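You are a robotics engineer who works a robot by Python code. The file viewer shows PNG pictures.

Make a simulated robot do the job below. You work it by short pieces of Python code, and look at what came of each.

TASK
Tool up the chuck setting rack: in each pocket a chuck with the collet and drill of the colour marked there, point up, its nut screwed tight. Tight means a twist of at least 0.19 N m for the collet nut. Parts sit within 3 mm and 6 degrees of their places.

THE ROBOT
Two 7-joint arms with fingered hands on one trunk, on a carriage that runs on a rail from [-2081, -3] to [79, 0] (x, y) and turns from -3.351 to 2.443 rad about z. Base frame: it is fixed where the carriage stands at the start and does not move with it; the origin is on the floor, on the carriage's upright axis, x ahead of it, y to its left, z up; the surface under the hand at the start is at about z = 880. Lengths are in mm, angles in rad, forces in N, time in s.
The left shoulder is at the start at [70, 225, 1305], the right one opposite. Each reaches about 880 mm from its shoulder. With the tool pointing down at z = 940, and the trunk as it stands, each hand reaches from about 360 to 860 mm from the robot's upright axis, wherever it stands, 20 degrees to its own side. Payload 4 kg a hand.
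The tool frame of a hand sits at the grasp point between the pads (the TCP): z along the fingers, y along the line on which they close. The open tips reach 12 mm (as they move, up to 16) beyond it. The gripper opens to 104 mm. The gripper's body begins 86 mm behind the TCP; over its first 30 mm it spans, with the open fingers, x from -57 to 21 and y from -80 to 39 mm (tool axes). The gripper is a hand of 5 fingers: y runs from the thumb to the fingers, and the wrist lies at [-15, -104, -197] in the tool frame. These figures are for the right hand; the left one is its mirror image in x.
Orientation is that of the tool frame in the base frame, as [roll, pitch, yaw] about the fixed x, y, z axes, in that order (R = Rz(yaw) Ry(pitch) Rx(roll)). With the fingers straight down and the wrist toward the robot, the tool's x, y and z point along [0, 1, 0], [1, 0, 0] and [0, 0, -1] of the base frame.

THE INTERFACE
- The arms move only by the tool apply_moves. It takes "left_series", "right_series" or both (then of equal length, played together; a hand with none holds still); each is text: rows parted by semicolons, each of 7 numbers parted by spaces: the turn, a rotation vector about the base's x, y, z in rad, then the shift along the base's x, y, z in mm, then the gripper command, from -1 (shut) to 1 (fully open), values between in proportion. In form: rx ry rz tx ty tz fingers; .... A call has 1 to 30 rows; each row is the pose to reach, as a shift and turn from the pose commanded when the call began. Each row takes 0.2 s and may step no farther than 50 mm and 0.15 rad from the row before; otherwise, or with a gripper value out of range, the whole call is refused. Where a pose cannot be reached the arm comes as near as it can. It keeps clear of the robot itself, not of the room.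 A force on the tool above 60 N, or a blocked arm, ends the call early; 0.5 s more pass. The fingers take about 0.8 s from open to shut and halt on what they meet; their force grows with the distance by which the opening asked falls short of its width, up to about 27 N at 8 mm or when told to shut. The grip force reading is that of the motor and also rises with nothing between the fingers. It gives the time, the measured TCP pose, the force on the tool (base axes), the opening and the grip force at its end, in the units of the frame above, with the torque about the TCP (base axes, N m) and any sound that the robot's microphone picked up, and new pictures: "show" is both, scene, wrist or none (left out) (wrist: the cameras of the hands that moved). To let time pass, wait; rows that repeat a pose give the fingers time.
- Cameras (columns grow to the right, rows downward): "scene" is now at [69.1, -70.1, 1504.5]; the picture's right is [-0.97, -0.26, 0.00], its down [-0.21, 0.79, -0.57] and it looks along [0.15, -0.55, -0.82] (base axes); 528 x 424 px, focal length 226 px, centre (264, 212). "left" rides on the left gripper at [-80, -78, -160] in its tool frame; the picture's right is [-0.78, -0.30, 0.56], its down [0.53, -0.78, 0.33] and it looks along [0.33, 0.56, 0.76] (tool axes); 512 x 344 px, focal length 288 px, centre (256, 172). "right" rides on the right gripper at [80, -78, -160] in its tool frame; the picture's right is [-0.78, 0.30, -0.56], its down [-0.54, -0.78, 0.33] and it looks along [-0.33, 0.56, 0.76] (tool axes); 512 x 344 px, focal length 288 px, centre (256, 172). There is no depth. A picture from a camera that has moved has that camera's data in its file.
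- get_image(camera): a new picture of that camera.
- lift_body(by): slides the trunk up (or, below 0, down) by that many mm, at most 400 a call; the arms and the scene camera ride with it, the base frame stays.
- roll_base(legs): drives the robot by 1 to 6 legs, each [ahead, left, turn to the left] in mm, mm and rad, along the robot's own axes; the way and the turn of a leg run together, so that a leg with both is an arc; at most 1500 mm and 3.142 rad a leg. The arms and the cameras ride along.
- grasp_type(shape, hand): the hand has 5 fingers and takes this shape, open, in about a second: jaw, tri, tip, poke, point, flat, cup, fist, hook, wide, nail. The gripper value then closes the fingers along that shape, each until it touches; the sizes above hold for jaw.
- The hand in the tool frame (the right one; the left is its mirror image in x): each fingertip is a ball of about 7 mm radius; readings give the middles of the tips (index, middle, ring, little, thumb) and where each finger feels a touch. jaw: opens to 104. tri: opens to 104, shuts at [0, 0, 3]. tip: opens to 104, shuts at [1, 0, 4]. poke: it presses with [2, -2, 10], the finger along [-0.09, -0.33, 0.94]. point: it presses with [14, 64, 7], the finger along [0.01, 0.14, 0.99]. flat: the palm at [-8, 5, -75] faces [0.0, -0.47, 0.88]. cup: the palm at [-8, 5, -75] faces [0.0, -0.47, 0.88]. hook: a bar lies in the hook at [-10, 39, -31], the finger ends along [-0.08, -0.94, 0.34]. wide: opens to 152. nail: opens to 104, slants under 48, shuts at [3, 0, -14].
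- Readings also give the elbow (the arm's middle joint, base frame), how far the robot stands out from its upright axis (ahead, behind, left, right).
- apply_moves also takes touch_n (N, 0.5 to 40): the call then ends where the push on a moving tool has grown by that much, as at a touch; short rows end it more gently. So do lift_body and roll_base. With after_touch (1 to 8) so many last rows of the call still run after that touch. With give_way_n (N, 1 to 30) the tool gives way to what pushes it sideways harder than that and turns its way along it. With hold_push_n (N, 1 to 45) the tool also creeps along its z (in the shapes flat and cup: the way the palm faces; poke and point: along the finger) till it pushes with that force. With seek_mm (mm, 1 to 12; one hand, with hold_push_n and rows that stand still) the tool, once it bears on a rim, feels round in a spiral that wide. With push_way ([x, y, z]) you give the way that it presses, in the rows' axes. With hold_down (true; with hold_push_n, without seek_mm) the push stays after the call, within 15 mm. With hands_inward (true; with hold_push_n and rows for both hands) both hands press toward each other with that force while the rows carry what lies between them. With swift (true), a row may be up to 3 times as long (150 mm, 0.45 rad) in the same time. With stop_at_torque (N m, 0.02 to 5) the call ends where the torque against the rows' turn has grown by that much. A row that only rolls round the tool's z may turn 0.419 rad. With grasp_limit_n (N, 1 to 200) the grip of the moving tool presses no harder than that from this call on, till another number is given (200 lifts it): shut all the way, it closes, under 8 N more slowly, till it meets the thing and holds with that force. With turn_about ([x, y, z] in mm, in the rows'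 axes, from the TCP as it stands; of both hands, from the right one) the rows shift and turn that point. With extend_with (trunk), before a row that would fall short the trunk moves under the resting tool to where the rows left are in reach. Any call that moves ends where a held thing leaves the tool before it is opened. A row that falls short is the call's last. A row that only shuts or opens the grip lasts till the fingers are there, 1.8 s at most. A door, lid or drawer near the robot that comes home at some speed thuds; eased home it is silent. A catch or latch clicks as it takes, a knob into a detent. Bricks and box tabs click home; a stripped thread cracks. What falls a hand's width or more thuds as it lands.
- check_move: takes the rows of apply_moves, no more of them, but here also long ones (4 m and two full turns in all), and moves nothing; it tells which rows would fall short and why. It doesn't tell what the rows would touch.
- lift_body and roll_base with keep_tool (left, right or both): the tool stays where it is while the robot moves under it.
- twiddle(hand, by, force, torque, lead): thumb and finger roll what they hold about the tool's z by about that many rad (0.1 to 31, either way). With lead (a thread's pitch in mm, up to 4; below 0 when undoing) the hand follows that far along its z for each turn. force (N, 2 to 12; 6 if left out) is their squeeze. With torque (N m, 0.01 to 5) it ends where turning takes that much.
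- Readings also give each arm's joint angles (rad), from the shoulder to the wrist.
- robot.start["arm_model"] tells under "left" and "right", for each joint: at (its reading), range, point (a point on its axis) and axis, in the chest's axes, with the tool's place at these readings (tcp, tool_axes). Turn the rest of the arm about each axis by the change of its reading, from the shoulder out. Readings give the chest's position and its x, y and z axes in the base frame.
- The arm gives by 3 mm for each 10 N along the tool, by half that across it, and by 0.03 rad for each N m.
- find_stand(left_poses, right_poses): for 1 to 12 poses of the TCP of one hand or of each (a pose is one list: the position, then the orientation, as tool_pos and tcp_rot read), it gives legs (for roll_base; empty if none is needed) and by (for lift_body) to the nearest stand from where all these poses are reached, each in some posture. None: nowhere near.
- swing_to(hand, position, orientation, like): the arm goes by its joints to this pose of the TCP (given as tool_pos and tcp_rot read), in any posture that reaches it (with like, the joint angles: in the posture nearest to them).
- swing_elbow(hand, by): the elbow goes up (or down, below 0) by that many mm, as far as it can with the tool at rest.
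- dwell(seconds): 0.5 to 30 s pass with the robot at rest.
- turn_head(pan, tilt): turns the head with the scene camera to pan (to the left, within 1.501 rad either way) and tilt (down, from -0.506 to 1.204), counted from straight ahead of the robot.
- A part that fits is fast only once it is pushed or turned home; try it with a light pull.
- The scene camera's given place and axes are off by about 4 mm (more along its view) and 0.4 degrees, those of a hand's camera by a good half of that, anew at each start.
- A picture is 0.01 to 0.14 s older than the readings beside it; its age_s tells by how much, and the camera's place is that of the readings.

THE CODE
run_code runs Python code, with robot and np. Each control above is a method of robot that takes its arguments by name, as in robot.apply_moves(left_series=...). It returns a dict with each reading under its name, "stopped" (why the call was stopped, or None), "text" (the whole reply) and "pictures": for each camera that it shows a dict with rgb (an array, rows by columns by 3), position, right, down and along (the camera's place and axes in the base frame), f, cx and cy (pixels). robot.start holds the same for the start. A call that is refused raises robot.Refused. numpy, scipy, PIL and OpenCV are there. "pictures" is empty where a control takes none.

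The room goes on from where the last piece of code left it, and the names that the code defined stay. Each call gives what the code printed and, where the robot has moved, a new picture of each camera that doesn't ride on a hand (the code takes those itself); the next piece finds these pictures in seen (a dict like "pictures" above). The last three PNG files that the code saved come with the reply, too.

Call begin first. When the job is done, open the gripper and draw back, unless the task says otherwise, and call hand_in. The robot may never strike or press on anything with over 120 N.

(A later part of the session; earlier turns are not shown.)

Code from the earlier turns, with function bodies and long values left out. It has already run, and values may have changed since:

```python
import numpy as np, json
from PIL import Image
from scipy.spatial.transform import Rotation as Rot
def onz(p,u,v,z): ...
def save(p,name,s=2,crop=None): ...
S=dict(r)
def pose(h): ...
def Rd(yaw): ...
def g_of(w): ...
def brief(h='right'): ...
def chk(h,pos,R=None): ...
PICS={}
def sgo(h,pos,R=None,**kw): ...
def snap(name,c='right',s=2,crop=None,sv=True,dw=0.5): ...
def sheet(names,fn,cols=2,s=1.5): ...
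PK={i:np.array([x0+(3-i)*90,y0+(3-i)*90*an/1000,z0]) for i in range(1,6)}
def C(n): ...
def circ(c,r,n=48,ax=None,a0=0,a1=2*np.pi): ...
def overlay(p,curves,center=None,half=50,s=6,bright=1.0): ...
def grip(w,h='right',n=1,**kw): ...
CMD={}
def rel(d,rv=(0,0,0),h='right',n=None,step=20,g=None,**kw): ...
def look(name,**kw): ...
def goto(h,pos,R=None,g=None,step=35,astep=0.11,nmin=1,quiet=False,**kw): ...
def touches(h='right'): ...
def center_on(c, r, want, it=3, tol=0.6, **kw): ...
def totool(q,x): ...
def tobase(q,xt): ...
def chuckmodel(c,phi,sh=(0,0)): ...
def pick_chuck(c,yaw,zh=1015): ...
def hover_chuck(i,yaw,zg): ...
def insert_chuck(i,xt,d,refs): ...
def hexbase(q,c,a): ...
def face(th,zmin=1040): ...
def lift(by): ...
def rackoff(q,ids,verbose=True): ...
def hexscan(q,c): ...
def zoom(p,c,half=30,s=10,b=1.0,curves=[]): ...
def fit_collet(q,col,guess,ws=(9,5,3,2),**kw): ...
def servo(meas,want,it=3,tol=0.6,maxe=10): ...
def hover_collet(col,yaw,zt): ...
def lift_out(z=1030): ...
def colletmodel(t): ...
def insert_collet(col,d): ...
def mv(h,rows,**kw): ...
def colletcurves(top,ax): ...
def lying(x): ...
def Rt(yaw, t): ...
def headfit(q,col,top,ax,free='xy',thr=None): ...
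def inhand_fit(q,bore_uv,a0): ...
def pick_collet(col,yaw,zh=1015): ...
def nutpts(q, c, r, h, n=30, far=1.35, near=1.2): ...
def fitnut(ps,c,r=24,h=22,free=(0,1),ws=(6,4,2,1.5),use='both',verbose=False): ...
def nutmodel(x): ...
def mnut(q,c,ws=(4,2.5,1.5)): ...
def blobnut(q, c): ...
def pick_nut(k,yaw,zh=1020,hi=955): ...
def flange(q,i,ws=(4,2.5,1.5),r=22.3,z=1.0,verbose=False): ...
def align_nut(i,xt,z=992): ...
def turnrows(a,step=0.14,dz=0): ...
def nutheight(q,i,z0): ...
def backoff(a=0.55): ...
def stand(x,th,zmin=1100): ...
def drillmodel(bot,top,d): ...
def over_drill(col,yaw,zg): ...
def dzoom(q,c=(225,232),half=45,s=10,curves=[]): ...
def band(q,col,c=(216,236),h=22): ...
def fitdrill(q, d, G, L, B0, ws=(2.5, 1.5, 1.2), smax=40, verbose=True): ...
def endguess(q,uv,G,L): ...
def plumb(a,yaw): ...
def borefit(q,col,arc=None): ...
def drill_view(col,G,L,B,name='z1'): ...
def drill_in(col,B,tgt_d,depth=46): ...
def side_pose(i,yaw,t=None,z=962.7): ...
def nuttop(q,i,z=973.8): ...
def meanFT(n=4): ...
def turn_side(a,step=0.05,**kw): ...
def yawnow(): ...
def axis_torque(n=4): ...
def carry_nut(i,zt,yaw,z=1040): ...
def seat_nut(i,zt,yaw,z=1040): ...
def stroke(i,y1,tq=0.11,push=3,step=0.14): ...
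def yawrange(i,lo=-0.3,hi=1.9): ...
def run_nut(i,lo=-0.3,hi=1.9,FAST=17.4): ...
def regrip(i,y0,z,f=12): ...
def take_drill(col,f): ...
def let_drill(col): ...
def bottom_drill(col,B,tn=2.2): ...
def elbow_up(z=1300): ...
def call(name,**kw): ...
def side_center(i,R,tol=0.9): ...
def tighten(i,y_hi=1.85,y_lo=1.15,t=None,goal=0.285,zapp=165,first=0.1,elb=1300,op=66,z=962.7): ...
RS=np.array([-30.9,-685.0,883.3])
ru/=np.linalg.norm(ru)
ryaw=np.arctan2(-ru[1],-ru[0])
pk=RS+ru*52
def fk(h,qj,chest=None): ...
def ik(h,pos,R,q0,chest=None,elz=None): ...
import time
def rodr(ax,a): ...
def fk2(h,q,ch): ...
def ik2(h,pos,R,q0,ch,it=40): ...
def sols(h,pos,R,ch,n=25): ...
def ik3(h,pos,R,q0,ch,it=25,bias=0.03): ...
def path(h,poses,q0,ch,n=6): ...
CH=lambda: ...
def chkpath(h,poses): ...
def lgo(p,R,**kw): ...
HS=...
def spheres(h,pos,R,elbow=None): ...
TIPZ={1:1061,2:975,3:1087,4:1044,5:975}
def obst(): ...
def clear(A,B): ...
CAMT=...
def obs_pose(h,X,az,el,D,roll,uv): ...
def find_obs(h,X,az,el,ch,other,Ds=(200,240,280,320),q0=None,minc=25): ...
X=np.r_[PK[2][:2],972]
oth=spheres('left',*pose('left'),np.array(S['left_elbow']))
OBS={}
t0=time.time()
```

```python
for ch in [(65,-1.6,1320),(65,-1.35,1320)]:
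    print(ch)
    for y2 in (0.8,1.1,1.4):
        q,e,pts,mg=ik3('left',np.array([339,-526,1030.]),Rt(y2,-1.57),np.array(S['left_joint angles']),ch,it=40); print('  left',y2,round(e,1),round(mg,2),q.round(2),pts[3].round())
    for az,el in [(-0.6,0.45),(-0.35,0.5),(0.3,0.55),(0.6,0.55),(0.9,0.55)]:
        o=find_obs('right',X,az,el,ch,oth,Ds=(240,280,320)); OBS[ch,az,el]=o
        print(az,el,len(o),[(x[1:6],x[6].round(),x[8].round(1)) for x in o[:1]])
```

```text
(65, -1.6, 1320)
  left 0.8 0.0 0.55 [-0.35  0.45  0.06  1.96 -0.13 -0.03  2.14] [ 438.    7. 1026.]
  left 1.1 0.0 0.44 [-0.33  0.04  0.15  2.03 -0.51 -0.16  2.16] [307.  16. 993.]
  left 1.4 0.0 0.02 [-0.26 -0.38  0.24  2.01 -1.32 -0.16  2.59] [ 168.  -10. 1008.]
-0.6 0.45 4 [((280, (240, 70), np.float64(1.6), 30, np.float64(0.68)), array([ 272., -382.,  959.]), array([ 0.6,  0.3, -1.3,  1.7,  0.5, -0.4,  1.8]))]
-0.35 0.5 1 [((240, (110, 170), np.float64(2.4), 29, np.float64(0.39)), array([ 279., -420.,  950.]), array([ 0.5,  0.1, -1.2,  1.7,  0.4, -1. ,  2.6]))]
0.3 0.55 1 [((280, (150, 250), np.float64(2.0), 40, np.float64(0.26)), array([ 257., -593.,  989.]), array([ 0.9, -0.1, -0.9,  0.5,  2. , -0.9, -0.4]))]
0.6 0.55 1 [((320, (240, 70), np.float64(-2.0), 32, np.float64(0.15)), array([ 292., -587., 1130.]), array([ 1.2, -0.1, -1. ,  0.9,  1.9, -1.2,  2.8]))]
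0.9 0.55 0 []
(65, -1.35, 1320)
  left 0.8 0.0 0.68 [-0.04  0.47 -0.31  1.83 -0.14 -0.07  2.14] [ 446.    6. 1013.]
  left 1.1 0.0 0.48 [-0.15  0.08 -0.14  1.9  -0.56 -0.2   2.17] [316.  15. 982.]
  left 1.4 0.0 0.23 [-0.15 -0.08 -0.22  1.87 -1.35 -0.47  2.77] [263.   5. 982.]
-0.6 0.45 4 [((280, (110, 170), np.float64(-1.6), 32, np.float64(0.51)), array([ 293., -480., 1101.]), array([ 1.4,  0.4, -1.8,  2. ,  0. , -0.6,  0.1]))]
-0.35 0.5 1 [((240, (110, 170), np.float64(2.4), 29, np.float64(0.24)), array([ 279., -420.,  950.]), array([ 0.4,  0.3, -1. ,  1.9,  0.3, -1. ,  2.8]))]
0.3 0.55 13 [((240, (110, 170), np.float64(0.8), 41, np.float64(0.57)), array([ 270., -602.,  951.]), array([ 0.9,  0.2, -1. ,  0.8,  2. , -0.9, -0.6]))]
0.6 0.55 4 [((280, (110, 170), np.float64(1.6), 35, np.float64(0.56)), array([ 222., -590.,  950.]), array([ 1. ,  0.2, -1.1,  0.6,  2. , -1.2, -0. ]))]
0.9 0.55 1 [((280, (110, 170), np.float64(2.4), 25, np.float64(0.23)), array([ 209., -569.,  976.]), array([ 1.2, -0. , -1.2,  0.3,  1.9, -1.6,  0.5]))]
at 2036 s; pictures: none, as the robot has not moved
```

```python
for az,el in [(0.15,0.8),(0.15,0.95),(0.35,0.7),(0.35,0.95),(0.55,0.9),(0.0,0.7)]:
    o=find_obs('right',X,az,el,CH(),oth,Ds=(300,340,380)); OBS[az,el]=o
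    print(az,el,len(o))
    for x in o[:3]: print('    ',x[1:6],x[6].round(),x[8].round(1))
```

```text
0.15 0.8 1
     (300, (150, 250), np.float64(2.0), 36, np.float64(0.17)) [ 240. -580. 1028.] [ 1.1 -0.2 -1.2  0.8  1.6 -0.6  0.3]
0.15 0.95 5
     (340, (150, 250), np.float64(2.4), 41, np.float64(0.29)) [ 210. -566. 1066.] [ 1.2 -0.1 -1.3  1.1  1.  -0.9  1.4]
     (340, (110, 170), np.float64(1.2), 40, np.float64(0.24)) [ 179. -571. 1059.] [ 1.3 -0.2 -1.3  0.9  1.3 -1.   0.7]
     (340, (170, 90), np.float64(2.4), 41, np.float64(0.3)) [ 208. -437. 1098.] [ 1.2 -0.1 -1.3  1.3  1.4 -1.3  2. ]
0.35 0.7 2
     (340, (110, 170), np.float64(1.6), 36, np.float64(0.21)) [ 162. -575. 1010.] [ 1.1 -0.2 -1.2  0.7  1.6 -1.   0.5]
     (340, (150, 250), np.float64(2.4), 48, np.float64(0.18)) [ 205. -597. 1030.] [ 1.1 -0.2 -1.1  0.7  1.7 -0.8  0.4]
0.35 0.95 2
     (340, (110, 170), np.float64(1.6), 37, np.float64(0.15)) [ 176. -570. 1055.] [ 1.3 -0.2 -1.3  0.7  1.4 -1.1  0.7]
     (340, (240, 70), np.float64(2.4), 28, np.float64(0.2)) [ 214. -455. 1114.] [ 1.2 -0.2 -1.2  1.   1.8 -1.3  1.3]
0.55 0.9 1
     (380, (110, 170), np.float64(2.4), 43, np.float64(0.17)) [ 153. -549. 1097.] [ 1.4 -0.2 -1.3  0.7  1.5 -1.4  1.3]
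0.0 0.7 2
     (300, (150, 250), np.float64(1.6), 32, np.float64(0.19)) [ 241. -576. 1034.] [ 1.  -0.2 -1.2  0.8  1.8 -0.5 -0.3]
     (300, (110, 170), np.float64(0.4), 50, np.float64(0.16)) [ 218. -598. 1027.] [ 1.1 -0.2 -1.3  0.7  1.8 -0.6 -0.5]
at 2036 s; pictures: none, as the robot has not moved
```

```python
PL=[(np.r_[pk[:2],1000],Rd(ryaw)),(np.r_[pk[:2],874],Rd(ryaw)),([-80,-640,1000],Rd(0.1)),([-90,-610,1030],Rt(0.5,-0.8)),([-90,-590,1050],Rt(0.75,-1.57)),([0,-460,1050],Rt(0.8,-1.57)),([339,-455,1050],Rt(1.0,-1.57)),([339,-526,1000],Rt(1.0,-1.57))]
for ch in [(0,-1.5,1270),(20,-1.55,1260)]:
    print(ch); path('left',PL,[1.28,0.32,-1.5,1.31,0.88,-0.98,0.76],ch)
    for az,el in [(0.15,0.8),(0.35,0.7),(0.55,0.7)]:
        o=find_obs('right',X,az,el,ch,oth,Ds=(240,270,300,340)); OBS[az,el]=o
        print(az,el,len(o),[(x[1:6],x[6].round(),x[8].round(1)) for x in o[:1]])
```

```text
(0, -1.5, 1270)
[ -78. -664. 1000.] err 0.0 marg 0.41 q6min 1.06 q [ 1.31  0.01 -1.37  1.1   0.87 -1.09  0.66] elb [ 235. -384. 1186.] wr [ -23. -575. 1197.]
[ -78. -664.  874.] err 0.0 marg 0.33 q6min 0.9 q [ 1.08 -0.07 -1.34  0.9   0.69 -0.9   0.59] elb [ 209. -357. 1116.] wr [ -23. -575. 1071.]
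[ -80. -640. 1000.] err 0.0 marg 0.32 q6min 1.0 q [ 1.28 -0.08 -1.37  1.16  0.6  -1.44  1.24] elb [ 205. -381. 1177.] wr [ -75. -535. 1197.]
[ -90. -610. 1030.] err 0.0 marg 0.39 q6min 1.29 q [ 0.92  0.14 -1.15  1.68  0.13 -1.29  1.99] elb [ 277. -325. 1070.] wr [  -7. -446. 1157.]
[ -90. -590. 1050.] err 0.0 marg 0.29 q6min 0.64 q [ 0.23 -0.11 -0.76  1.68 -0.98 -0.64  2.53] elb [ 185. -147.  945.] wr [ -17. -379. 1035.]
[   0. -460. 1050.] err 0.0 marg 0.33 q6min 0.64 q [-0.19  0.1  -0.73  2.16 -1.05 -0.64  2.46] elb [246.  -4. 934.] wr [  63. -246. 1035.]
[ 339. -455. 1050.] err 0.0 marg 0.19 q6min 0.23 q [-0.49  0.42  0.2   2.25 -0.07 -0.23  2.1 ] elb [363.  85. 989.] wr [ 358. -233. 1035.]
[ 339. -526. 1000.] err 0.0 marg 0.31 q6min 0.17 q [-0.25  0.3   0.13  1.97  0.32 -0.17  1.57] elb [328.  14. 951.] wr [ 358. -304.  985.]
0.15 0.8 3 [((240, (110, 170), np.float64(0.8), 33, np.float64(0.35)), array([ 255., -591.,  974.]), array([ 1.2, -0.1, -1.3,  0.9,  1.6, -0.8,  0. ]))]
0.35 0.7 1 [((240, (150, 250), np.float64(2.0), 28, np.float64(0.21)), array([ 293., -585.,  978.]), array([ 1. , -0.2, -1. ,  0.6,  1.9, -0.8, -0.1]))]
0.55 0.7 2 [((270, (110, 170), np.float64(1.6), 26, np.float64(0.22)), array([ 223., -581.,  965.]), array([ 1.2, -0.2, -1.2,  0.5,  1.8, -1.1,  0.2]))]
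(20, -1.55, 1260)
[ -78. -664. 1000.] err 0.0 marg 0.43 q6min 1.09 q [ 1.33  0.03 -1.37  1.13  0.87 -1.12  0.71] elb [ 244. -397. 1183.] wr [ -23. -575. 1197.]
[ -78. -664.  874.] err 0.0 marg 0.37 q6min 0.93 q [ 1.1  -0.03 -1.35  0.94  0.68 -0.93  0.66] elb [ 222. -371. 1111.] wr [ -23. -575. 1071.]
[ -80. -640. 1000.] err 0.0 marg 0.34 q6min 1.03 q [ 1.31 -0.06 -1.37  1.17  0.63 -1.47  1.28] elb [ 212. -393. 1175.] wr [ -75. -535. 1197.]
[ -90. -610. 1030.] err 0.0 marg 0.4 q6min 1.33 q [ 0.95  0.15 -1.16  1.69  0.14 -1.33  2.03] elb [ 284. -344. 1068.] wr [  -7. -446. 1157.]
[ -90. -590. 1050.] err 0.0 marg 0.3 q6min 0.71 q [ 0.25 -0.11 -0.77  1.69 -0.99 -0.71  2.54] elb [ 199. -163.  937.] wr [ -17. -379. 1035.]
[   0. -460. 1050.] err 0.0 marg 0.33 q6min 0.71 q [-0.17  0.09 -0.76  2.18 -1.09 -0.71  2.47] elb [261. -21. 923.] wr [  63. -246. 1035.]
[ 339. -455. 1050.] err 0.0 marg 0.13 q6min 0.27 q [-0.54  0.38  0.23  2.32 -0.14 -0.27  2.15] elb [373.  83. 981.] wr [ 358. -233. 1035.]
[ 339. -526. 1000.] err 0.0 marg 0.24 q6min 0.2 q [-0.29  0.25  0.18  2.04  0.25 -0.2   1.61] elb [331.  13. 939.] wr [ 358. -304.  985.]
0.15 0.8 3 [((240, (110, 170), np.float64(0.8), 33, np.float64(0.33)), array([ 255., -591.,  974.]), array([ 1.2, -0.1, -1.3,  0.9,  1.6, -0.8,  0. ]))]
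0.35 0.7 1 [((240, (150, 250), np.float64(2.0), 28, np.float64(0.2)), array([ 293., -585.,  978.]), array([ 1.1, -0.2, -1. ,  0.6,  1.9, -0.8, -0.1]))]
0.55 0.7 2 [((270, (110, 170), np.float64(1.6), 26, np.float64(0.19)), array([ 223., -581.,  965.]), array([ 1.2, -0.2, -1.2,  0.5,  1.8, -1.2,  0.2]))]
at 2036 s; pictures: none, as the robot has not moved
```

```python
lgo([339,-450,1060],Rt(1.05,-1.57),step=15)
lgo([230,-450,1075],Rt(0.95,-1.57),step=20)
stand(0,-1.5,1120); lift(1300-S['chest position'][2])
print(S['left_tool_pos'],S['left_tcp_rot'],S['left_elbow'],S['right_tool_pos'])
lgo([339,-455,1050],Rt(1.0,-1.57),step=15)
lgo([334,-522,1035],Rt(1.0,-1.57),step=10,touch_n=3)
oth=spheres('left',*pose('left'),np.array(S['left_elbow']))
for az,el in [(0.25,0.75),(0.4,0.7),(0.4,0.85)]:
    o=find_obs('right',X,az,el,CH(),oth,Ds=(260,290,320),minc=32); OBS[az,el]=o
    print(az,el,len(o))
    for x in o[:3]: print('    ',x[1:6],x[6].round(),x[7].as_euler('xyz').round(2),x[8].round(1))
```

```text
[ 342. -450. 1058.] q [-0.64  0.38  0.42  2.09 -0.46 -0.01  2.56] elb [ 304.   88. 1060.] None None t 2037.9
[ 231. -451. 1074.] q [-0.62  0.35  0.19  2.26 -0.63 -0.16  2.59] elb [ 287.   90. 1051.] None None t 2039.5
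base [3.5, 2.4, -1.502] [-212.0, -560.9, 1121.1] [-500.7, -274.8, 1292.0] [2.2, -0.1, 1320.9]
chest [2.6, -0.9, 1300.4] [-212.8, -560.2, 1099.9]
[335.5, -420.3, 1053.3] [-2.171, 1.568, 2.016] [339.1, 124.6, 1030.8] [-212.8, -560.2, 1099.9]
[ 340. -455. 1051.] q [-0.51  0.44  0.14  2.17 -0.56 -0.17  2.59] elb [ 369.   86. 1022.] None None t 2045.6
[ 334. -522. 1035.] q [-0.28  0.46  0.01  2.   -0.58 -0.22  2.58] elb [ 378.   20. 1002.] None None t 2048.9
0.25 0.75 3
     (260, (150, 250), np.float64(2.0), 36, np.float64(0.36)) [ 273. -583.  995.] [ 3.08 -0.96  0.64] [ 1.  -0.  -1.1  0.9  1.7 -0.6  0.1]
     (260, (110, 170), np.float64(0.8), 47, np.float64(0.26)) [ 249. -603.  983.] [ 2.99 -0.59  1.02] [ 1.1 -0.1 -1.2  0.6  1.8 -0.9 -0.4]
     (260, (150, 250), np.float64(1.6), 45, np.float64(0.17)) [ 290. -590. 1012.] [ 2.72 -0.78  1.19] [ 1.1 -0.2 -1.   0.5  2.  -0.9 -0.6]
0.4 0.7 1
     (260, (110, 170), np.float64(1.2), 33, np.float64(0.2)) [ 239. -592.  963.] [-3.   -0.78  0.71] [ 1.1 -0.2 -1.1  0.4  1.8 -1.  -0.2]
0.4 0.85 2
     (260, (110, 170), np.float64(1.2), 36, np.float64(0.23)) [ 239. -592.  981.] [-2.94 -0.64  0.67] [ 1.2 -0.2 -1.2  0.6  1.6 -1.   0. ]
     (260, (150, 250), np.float64(2.0), 47, np.float64(0.18)) [ 286. -592. 1003.] [ 3.14 -0.87  0.74] [ 1.1 -0.2 -1.1  0.5  1.8 -0.9 -0.1]
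at 2049 s; pictures: scene
```

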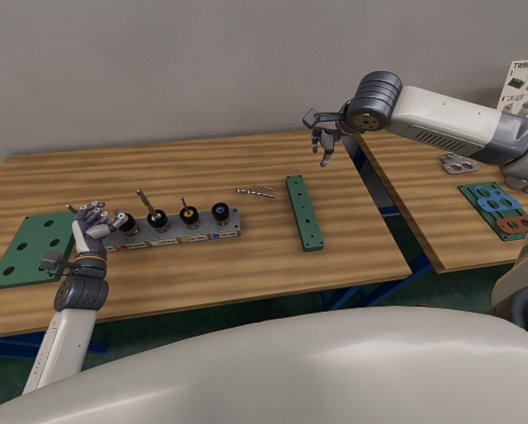

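```python
def simclear(h,p,R,n=8,other=True):
    p=np.array(p,float); p0,R0=CMD[h]; q=np.array(S[h+'_joint angles']); OB=obst(); o='left' if h=='right' else 'right'
    OT=spheres(o,*pose(o),np.array(S[o+'_elbow'])); c1=c2=c3=999; em=0
    for s in np.linspace(0,1,n+1)[1:]:
        ps=p0+(p-p0)*s; Rs=Rot.from_rotvec((R*R0.inv()).as_rotvec()*s)*R0
        q,e,pts,mg=ik3(h,ps,Rs,q,CH(),it=14,bias=0.01); A=spheres(h,ps,Rs,pts[3]); em=max(em,e)
        c1=min(c1,clear(A,OB)); c2=min(c2,clear(A,OT)); c3=min(c3,(A[0][:,2]-A[1]).min()-880)
    return round(c1),round(c2),round(c3),round(em,1)
def safe(h,p,R,minc=20,tab=True,**kw):
    c=simclear(h,p,R); assert c[0]>=minc and c[1]>=minc and (c[2]>=minc or not tab),c
    r=sgo(h,p,R,quiet=True,**kw); print(h,np.round(S[h+'_tool_pos']),'clr',c,'q',np.round(S[h+'_joint angles'],2),'elb',np.round(S[h+'_elbow']),r['stopped'] or '',S.get(h+'_touch') or '')
    if r['stopped']: raise RuntimeError(r['stopped'])
    return r
OP2=OBS[0.25,0.75][1][6:8]
grip(6,grasp_limit_n=3)
safe('right',OP2[0]+[-200,-10,130],OP2[1])
safe('right',OP2[0]+[-40,-5,110],OP2[1],step=25)
safe('right',OP2[0],OP2[1],step=12,touch_n=3)
q=look('o2'); save(q,'o2',2)
n,b=borefit(q,'red'); print(n,b)
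Image.fromarray(overlay(q,[circ(b,4.25,24),circ(n,24.8),circ(n,12.5,30)],X+[0,0,20],60,8,1.2)).save('z1.png')
```

```text
right [  49. -612. 1113.] clr (141, 280, 207, np.float64(0.0)) q [ 1.23  0.44 -1.11  1.24  1.86 -1.07 -0.13] elb [-326. -392. 1203.]  
right [ 210. -609. 1094.] clr (79, 133, 198, np.float64(0.0)) q [ 1.28  0.06 -1.2   0.94  1.78 -0.93 -0.08] elb [-196. -415. 1211.]  
right [ 249. -602.  983.] clr (47, 97, 88, np.float64(0.0)) q [ 1.2  -0.12 -1.35  0.62  1.98 -0.8  -0.37] elb [-137. -394. 1183.]  
[ 339.429 -513.276  973.793] [ 338.565 -513.788  969.   ]
at 2061 s; pictures: scene, o2.png, z1.png
```

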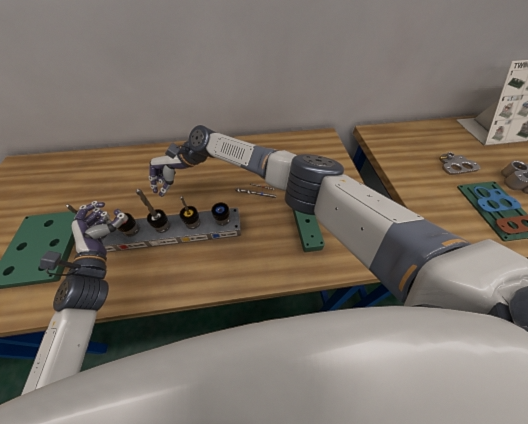

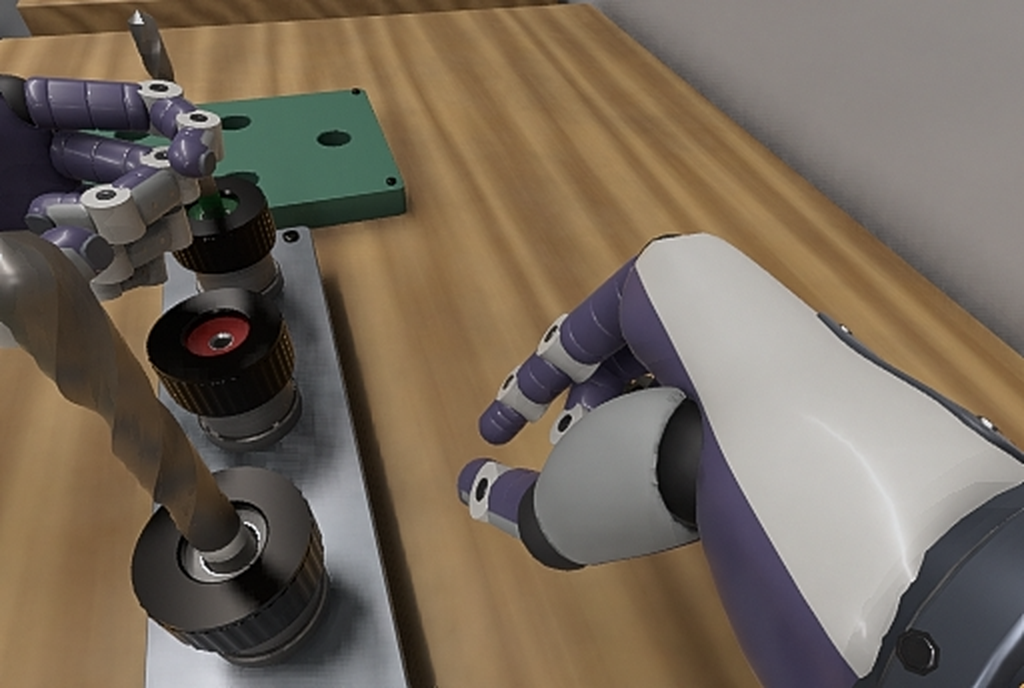

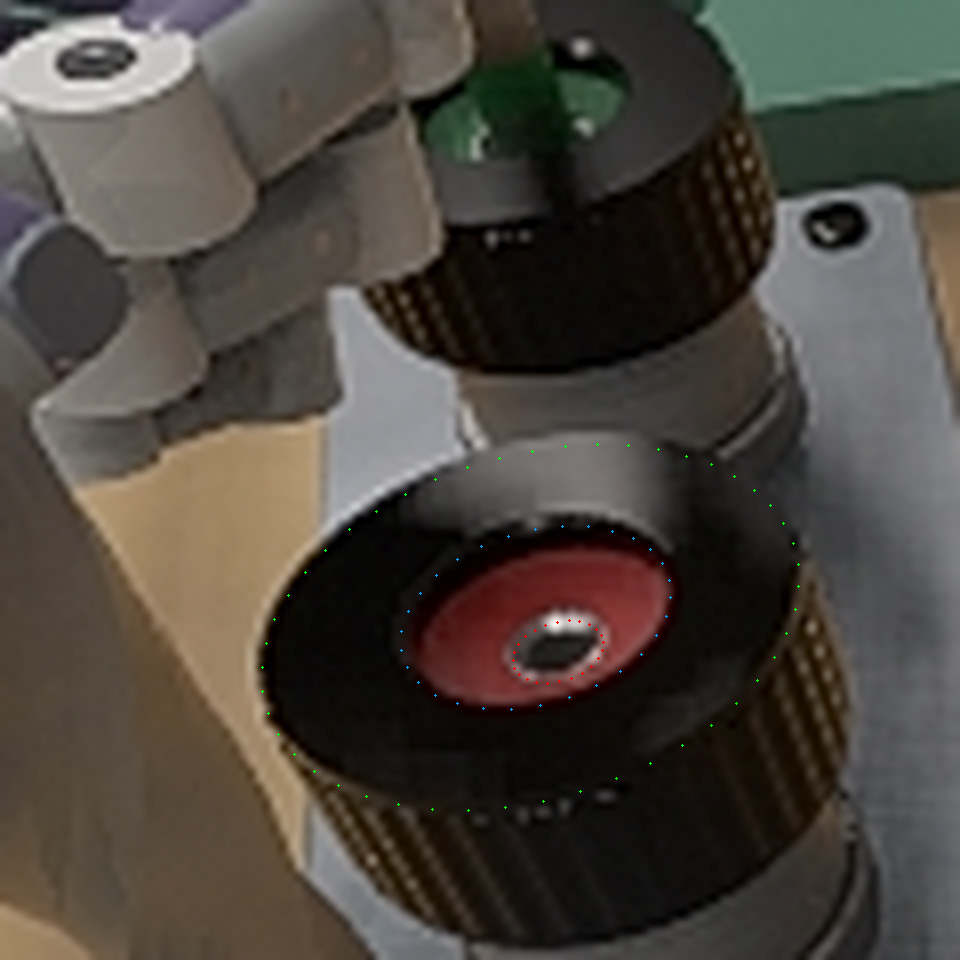

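```python
safe('right',OP2[0]+[-40,-5,110],OP2[1],step=15,touch_n=3)
safe('right',OP2[0]+[-200,-10,140],OP2[1])
safe('right',[-330,-600,1080],Rd(0.9))
lgo([339,-455,1050],Rt(1.0,-1.57),step=15)
lgo([170,-455,1050],Rt(0.9,-1.57),step=20)
lgo([0,-460,1050],Rt(0.8,-1.57),step=20)
lgo([-90,-590,1050],Rt(0.75,-1.57),step=20)
lgo([-90,-610,1030],Rt(0.5,-0.8),astep=0.08)
lgo([-80,-640,1000],Rd(0.1),astep=0.08)
lgo(np.r_[pk[:2],960],Rd(ryaw))
oth=spheres('left',np.r_[pk[:2],900],Rd(ryaw),np.array(S['left_elbow']))
for az,el in [(-0.42,0.45),(-0.42,0.6),(-0.1,0.5)]:
    o=find_obs('right',pk+[0,0,10],az,el,CH(),oth,Ds=(240,270,300,330),minc=32); o=[x for x in o if (lambda A:(A[0][:,2]-A[1]).min())(spheres('right',x[6],x[7]))>925]; OBS[az,el]=o
    print(az,el,len(o))
    for x in o[:3]: print('    ',x[1:6],x[6].round(),x[7].as_euler('xyz').round(2),x[8].round(1))
snap('l1',c='left')
```

```text
right [ 209. -608. 1093.] clr (52, 98, 102, np.float64(0.0)) q [ 1.38  0.09 -1.41  0.94  2.   -0.84 -0.11] elb [-204. -420. 1239.]  
right [  50. -612. 1123.] clr (90, 150, 202, np.float64(0.0)) q [ 1.37  0.49 -1.33  1.25  2.06 -0.96 -0.16] elb [-340. -400. 1245.]  
right [-329. -600. 1081.] clr (155, 325, 185, np.float64(0.0)) q [ 1.35  1.21 -1.34  1.52  1.85 -1.04 -0.62] elb [-519. -242. 1276.]  
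[ 339. -453. 1051.] q [-0.51  0.44  0.14  2.17 -0.55 -0.17  2.57] elb [ 370.   86. 1024.] None None t 2071.5
[ 169. -454. 1049.] q [-0.43  0.2  -0.24  2.25 -0.77 -0.3   2.39] elb [287.  72. 993.] None None t 2073.8
[   0. -461. 1052.] q [-0.33 -0.04 -0.61  2.08 -1.16 -0.41  2.47] elb [202.  36. 973.] None None t 2076.0
[ -90. -590. 1050.] q [ 0.29 -0.03 -0.87  1.6  -1.08 -0.7   2.78] elb [ 213. -164.  981.] None None t 2078.1
[ -90. -610. 1031.] q [ 0.72  0.06 -0.99  1.64 -0.01 -1.23  1.82] elb [ 250. -286. 1050.] None None t 2080.7
[ -80. -639. 1000.] q [ 1.24 -0.09 -1.4   1.13  0.58 -1.39  1.26] elb [ 204. -379. 1191.] None None t 2083.6
[ -79. -665.  961.] q [ 1.24 -0.02 -1.47  1.02  0.83 -0.95  0.69] elb [ 230. -378. 1194.] None None t 2085.1
-0.42 0.45 0
-0.42 0.6 0
-0.1 0.5 1
     (270, (240, 70), np.float64(-0.8), 36, np.float64(0.52)) [-176. -753.  944.] [-3.07  0.68  2.08] [ 1.1  0.5 -1.1  0.6  2.  -1.2 -2.4]
at 2086 s; pictures: scene, l1.png
```

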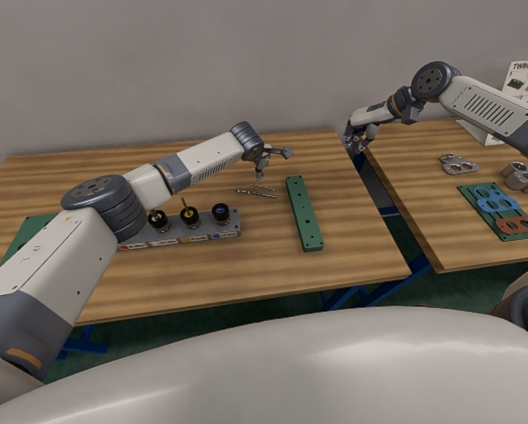

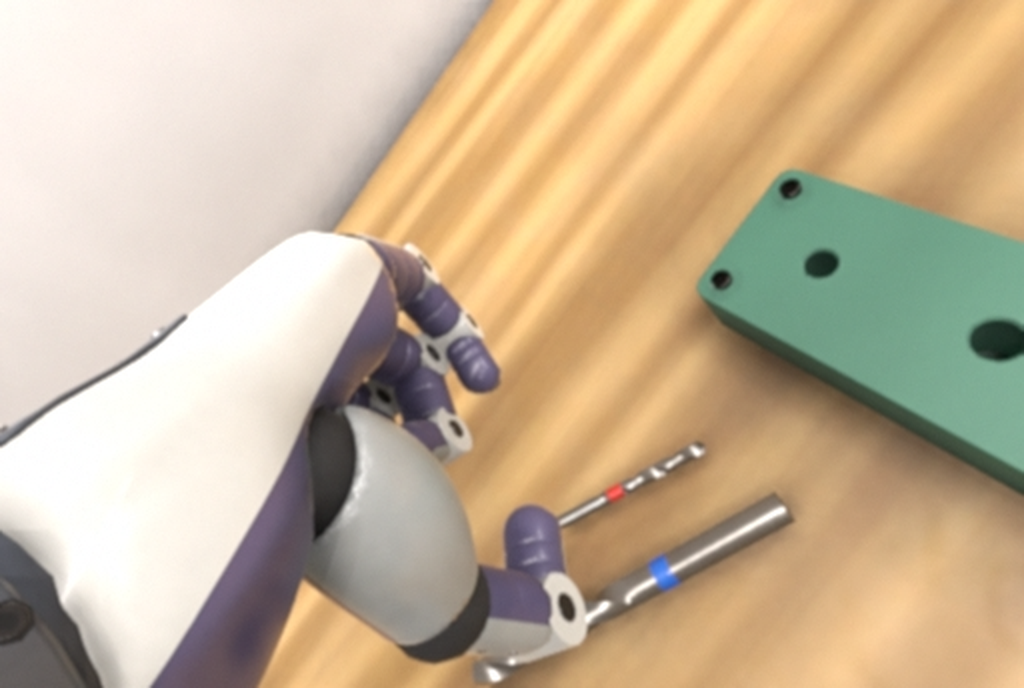

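```python
for az,el in [(-0.42,0.4),(-0.42,0.55),(-0.25,0.45),(-0.6,0.45)]:
    o=[]
    for D in (270,300,330,360):
        o+=[x for x in find_obs('right',pk+[0,0,10],az,el,CH(),oth,Ds=(D,),minc=30) if (lambda A:(A[0][:,2]-A[1]).min())(spheres('right',x[6],x[7]))>922]
        if len(o)>=2: break
    OBS[az,el]=o
    print(az,el,len(o))
    for x in o[:3]: print('    ',x[1:6],x[6].round(),x[7].as_euler('xyz').round(2),x[8].round(1))
ql=PICS['l1']
print('left cam: red pt',onz(ql,703/2,447/2,883.3),'band',onz(ql,616/2,492/2,883.3),'blue shank',onz(ql,784/2,507/2,886.3),'blue pt',onz(ql,476/2,672/2,886.3))
print('right cam: band',onz(C('f1'),415/2,523/2,883.3))
```

```text
-0.42 0.4 4
     (270, (170, 90), np.float64(-0.8), 39, np.float64(0.7)) [-192. -716.  959.] [2.75 0.69 1.43] [ 0.8  0.7 -0.9  1.1  2.2 -0.8 -2.1]
     (270, (110, 170), np.float64(-0.8), 30, np.float64(0.51)) [-164. -696.  992.] [2.4  0.62 1.37] [ 0.8  0.6 -0.7  0.9  2.4 -1.1 -2.3]
     (270, (110, 170), np.float64(-0.4), 50, np.float64(0.47)) [-183. -710.  964.] [2.35 0.25 1.19] [ 0.8  0.6 -0.7  0.7  2.4 -1.1 -2. ]
-0.42 0.55 5
     (270, (240, 70), np.float64(-0.8), 34, np.float64(1.07)) [-197. -719.  948.] [-3.02  0.65  1.79] [ 1.1  0.7 -1.2  1.2  1.8 -0.8 -1.8]
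     (270, (170, 90), np.float64(-0.4), 52, np.float64(0.77)) [-202. -716.  937.] [2.83 0.31 1.29] [ 1.   0.7 -1.   0.9  2.1 -0.9 -1.7]
     (270, (110, 170), np.float64(-0.0), 63, np.float64(0.54)) [-192. -714.  944.] [ 2.51 -0.1   1.02] [ 0.8  0.6 -0.8  0.8  2.3 -0.9 -1.5]
-0.25 0.45 2
     (270, (240, 70), np.float64(-0.8), 40, np.float64(0.76)) [-190. -737.  940.] [-3.12  0.71  1.89] [ 1.   0.6 -1.1  0.9  2.  -1.  -2.2]
     (270, (170, 90), np.float64(-0.8), 35, np.float64(0.7)) [-178. -736.  963.] [2.81 0.68 1.64] [ 1.   0.6 -0.9  0.7  2.2 -1.1 -2.3]
-0.6 0.45 3
     (270, (240, 70), np.float64(-0.8), 41, np.float64(1.14)) [-209. -694.  940.] [-3.12  0.71  1.54] [ 1.   0.9 -1.2  1.4  1.7 -0.5 -1.5]
     (270, (170, 90), np.float64(-0.8), 36, np.float64(0.87)) [-197. -697.  963.] [2.81 0.68 1.29] [ 0.8  0.8 -1.   1.3  2.  -0.5 -1.8]
     (270, (110, 170), np.float64(-0.4), 47, np.float64(0.53)) [-186. -693.  968.] [2.4  0.25 1.02] [ 0.6  0.7 -0.6  1.1  2.3 -0.8 -1.8]
left cam: red pt [-114.011 -646.833  883.3  ] band [ -75.804 -664.442  883.3  ] blue shank [-114.626 -609.474  886.3  ] blue pt [  25.422 -663.508  886.3  ]
right cam: band [ -76.556 -665.085  883.3  ]
at 2086 s; pictures: none, as the robot has not moved
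```

```python
OPK=OBS[-0.42,0.4][2][6:8]
safe('right',OPK[0]+[-60,20,60],OPK[1])
safe('right',OPK[0]+[-10,0,0],OPK[1],step=15,touch_n=3)
pk=RS+ru*49+[0.3,0.4,0]
grip(16,h='left',n=2); call('dwell',seconds=0.6); print(S['left_fingertips'],S['left_grip_width'])
lgo(np.r_[pk[:2],905],Rd(ryaw),step=10,touch_n=2.5)
q=look('s1'); ql=snap('sl1',c='left',sv=False)
sheet([overlay(q,[],pk+[0,0,15],60,7,1.2),overlay(ql,[],pk+[0,0,5],60,7,0.8)],'z1',2,1)
```

```text
right [-243. -690. 1025.] clr (318, 116, 129, np.float64(0.0)) q [ 0.83  0.79 -0.77  0.92  2.54 -1.12 -1.91] elb [-432. -294. 1140.]  
right [-192. -710.  965.] clr (276, 69, 69, np.float64(0.0)) q [ 0.82  0.58 -0.69  0.72  2.41 -1.14 -2.  ] elb [-375. -320. 1110.]  
[[-2.9, 15.5, -13.1], [9.1, -4.2, -47.4], [25.0, -7.2, -55.3], [36.5, -8.1, -62.0], [-3.0, -16.4, -13.6]] 14.4
[ -74. -665.  905.] q [ 1.17 -0.05 -1.51  0.91  0.8  -0.84  0.68] elb [ 217. -370. 1167.] None None t 2096.6
at 2098 s; pictures: scene, z1.png
```

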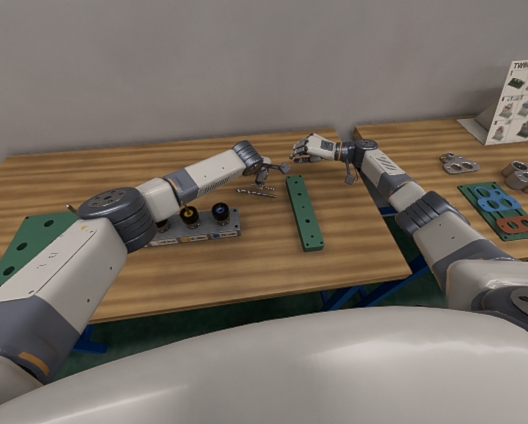

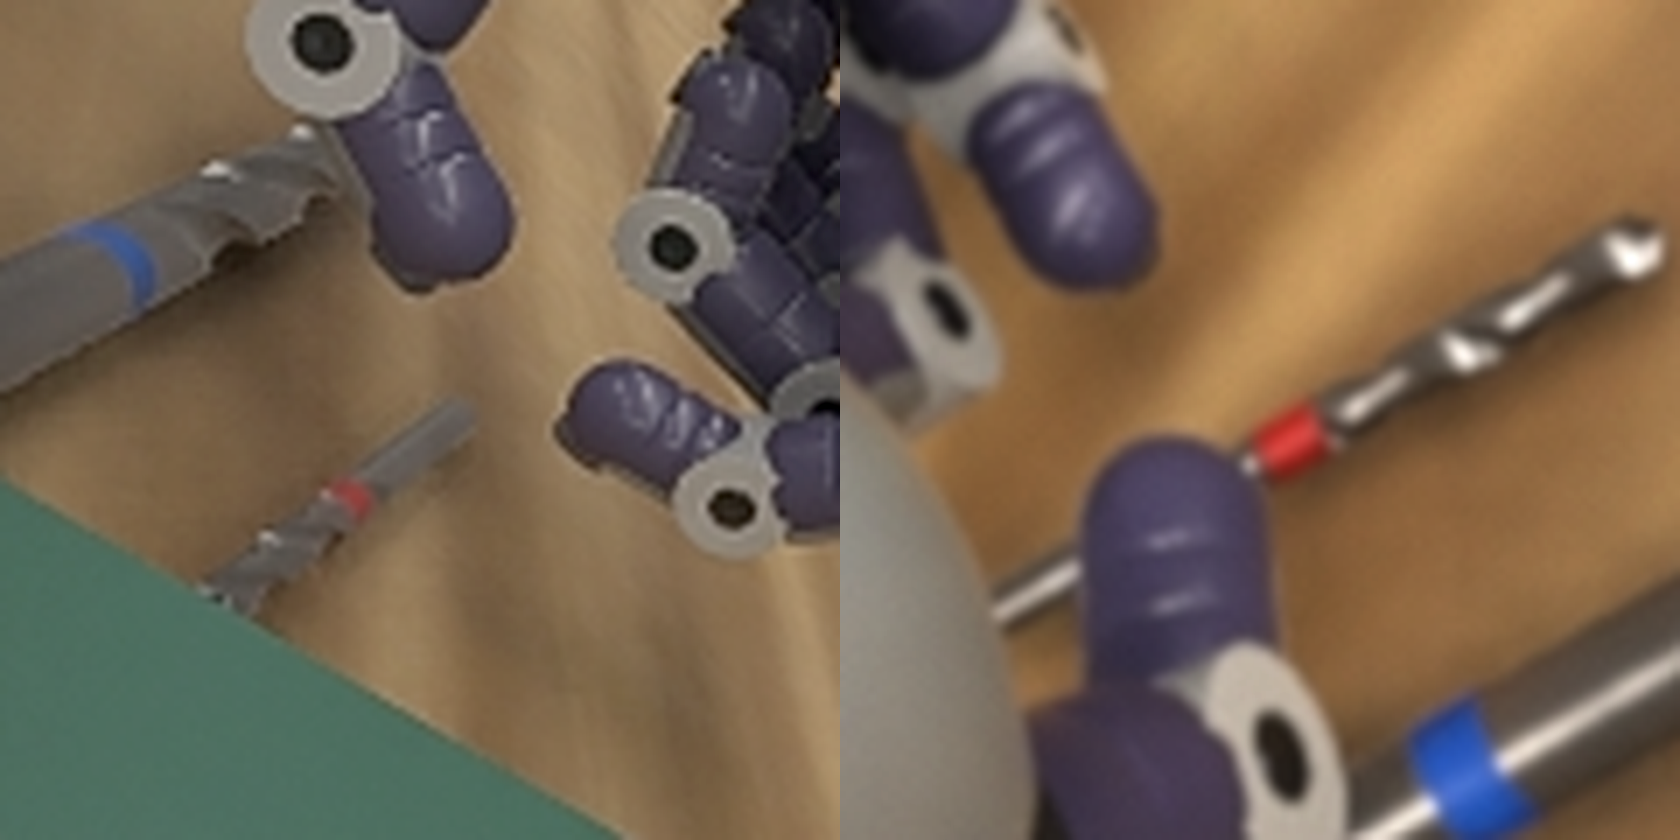

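```python
r=rel([0,0,-22],h='left',n=6,touch_n=2); print(r['stopped'])
r=rel([0,0,-12],h='left',n=12,touch_n=2); print(r['stopped']); brief('left')
q=look('s2'); ql=snap('sl2',c='left',sv=False); print(S['left_fingertips'],S.get('left_touch'),S['left_tool_pos'],S['left_ft_force'])
print(pose('left')[1].inv().apply(pk-pose('left')[0]))
sheet([overlay(q,[],pk+[0,0,10],45,9,1.2),overlay(ql,[],pk+[0,0,5],45,9,0.8)],'z1',2,1)
```

```text
None
stopped in row 7 (left hand): the force on the tool changed by as much as was asked; the commanded pose now lies on the row's line, as far along as the tool got
t=2101.1 pos=[-76.0, -664.5, 879.7] rot=[3.139, -0.001, -0.416] F=[1.3, -0.9, 0.0] T=[0.05, -0.02, 0.01] w=15.8 gf=0.1 stop=stopped in row 7 (left hand): the force on the tool changed by as much as was asked; the commanded pose now lies on the row's line, as far along as the tool got {'left_touch': [None, None, None, None, [-1.0, -35.4, -11.4]]}
[[-2.9, 15.5, -13.1], [9.1, -4.2, -47.4], [25.0, -7.2, -55.3], [36.5, -8.1, -62.0], [-2.4, -16.0, -15.4]] [None, None, None, None, [-1.2, -36.1, -11.8]] [-75.9, -664.5, 879.7] [-0.3, 0.5, 1.3]
[ 0.562  0.107 -3.599]
at 2102 s; pictures: scene, z1.png
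```

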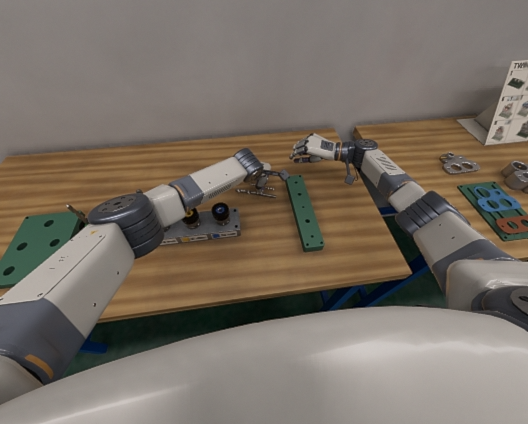

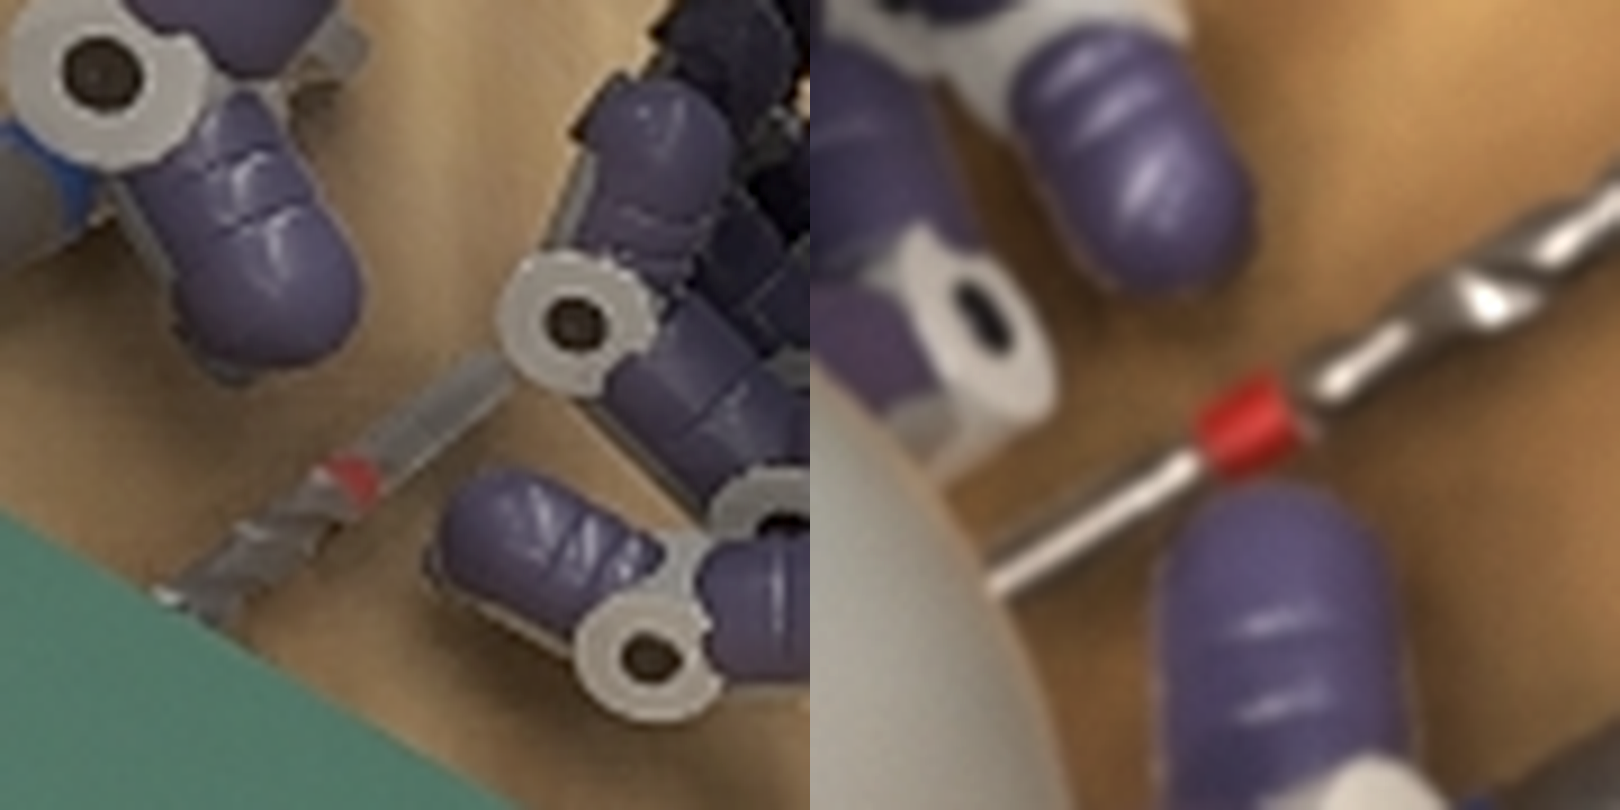

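```python
mv('left',[[0,0,0,0,0,0,g_of(w)] for w in np.arange(20,42,3)]); call('dwell',seconds=1.0)
print(S['left_fingertips'],S.get('left_touch'),S['left_ft_force'])
q=look('s2'); ql=snap('sl2',c='left',sv=False)
sheet([overlay(q,[],pk+[0,20,10],70,6,1.2),overlay(ql,[],pk+[0,15,5],70,6,0.8)],'z1',2,1)
```

```text
[[-1.2, 28.6, -13.9], [9.1, -4.2, -47.4], [25.0, -7.2, -55.3], [36.5, -8.1, -62.0], [-2.6, -28.7, -15.6]] [None, None, None, None, [-1.2, -41.1, -11.5]] [1.5, -0.6, 3.5]
at 2106 s; pictures: scene, z1.png
```

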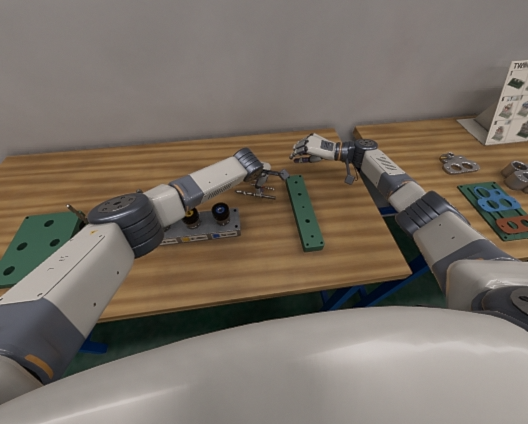

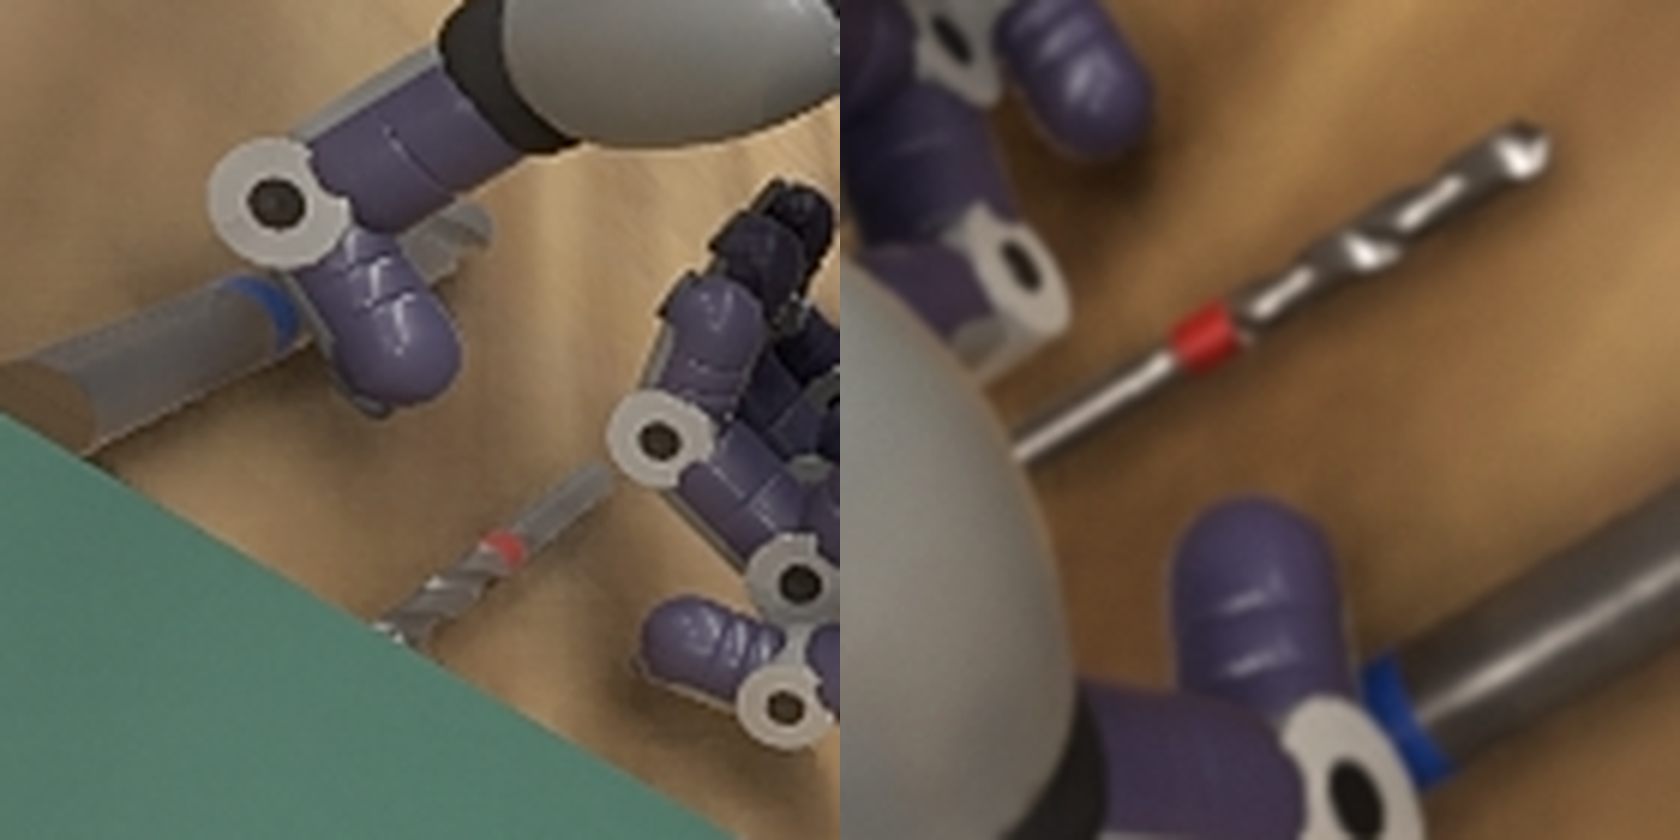

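```python
RL=Rd(ryaw)
r=rel(RL.apply([0,-14,0]),h='left',n=14,touch_n=5); print(r['stopped'],S.get('left_touch'),S['left_ft_force'])
rel([0,0,8],h='left',n=3)
goto('left',np.r_[pk[:2],888],RL,g=g_of(15),step=4,quiet=True); call('dwell',seconds=1)
r=rel([0,0,-17],h='left',n=17,touch_n=2); print(r['stopped']); brief('left')
q=look('s2'); ql=snap('sl2',c='left',sv=False); print(S['left_fingertips'],S.get('left_touch'),S['left_tool_pos'],S['left_ft_force'])
sheet([overlay(q,[],pk+[0,10,10],60,7,1.2),overlay(ql,[],pk+[0,10,5],60,7,0.8)],'z1',2,1)
```

```text
None [None, None, None, None, [-2.7, -36.2, -9.8]] [-1.2, -0.4, 5.8]
stopped in row 17 (left hand): the force on the tool changed by as much as was asked; the commanded pose now lies on the row's line, as far along as the tool got
t=2117.8 pos=[-74.0, -666.3, 872.7] rot=[3.139, 0.001, -0.417] F=[0.2, 1.4, 2.0] T=[-0.01, 0.05, -0.02] w=15.2 gf=0.1 stop=stopped in row 17 (left hand): the force on the tool changed by as much as was asked; the commanded pose now lies on the row's line, as far along as the tool got {'left_touch': [[-6.4, 12.4, -7.2], None, None, None, None]}
[[-3.1, 14.7, -13.3], [9.1, -4.2, -47.4], [24.9, -7.0, -54.4], [35.7, -9.3, -62.0], [-2.5, -15.6, -14.4]] [[-6.9, 10.2, -6.5], None, None, None, None] [-73.9, -666.4, 872.9] [-0.4, 0.8, 1.1]
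at 2119 s; pictures: scene, z1.png
```

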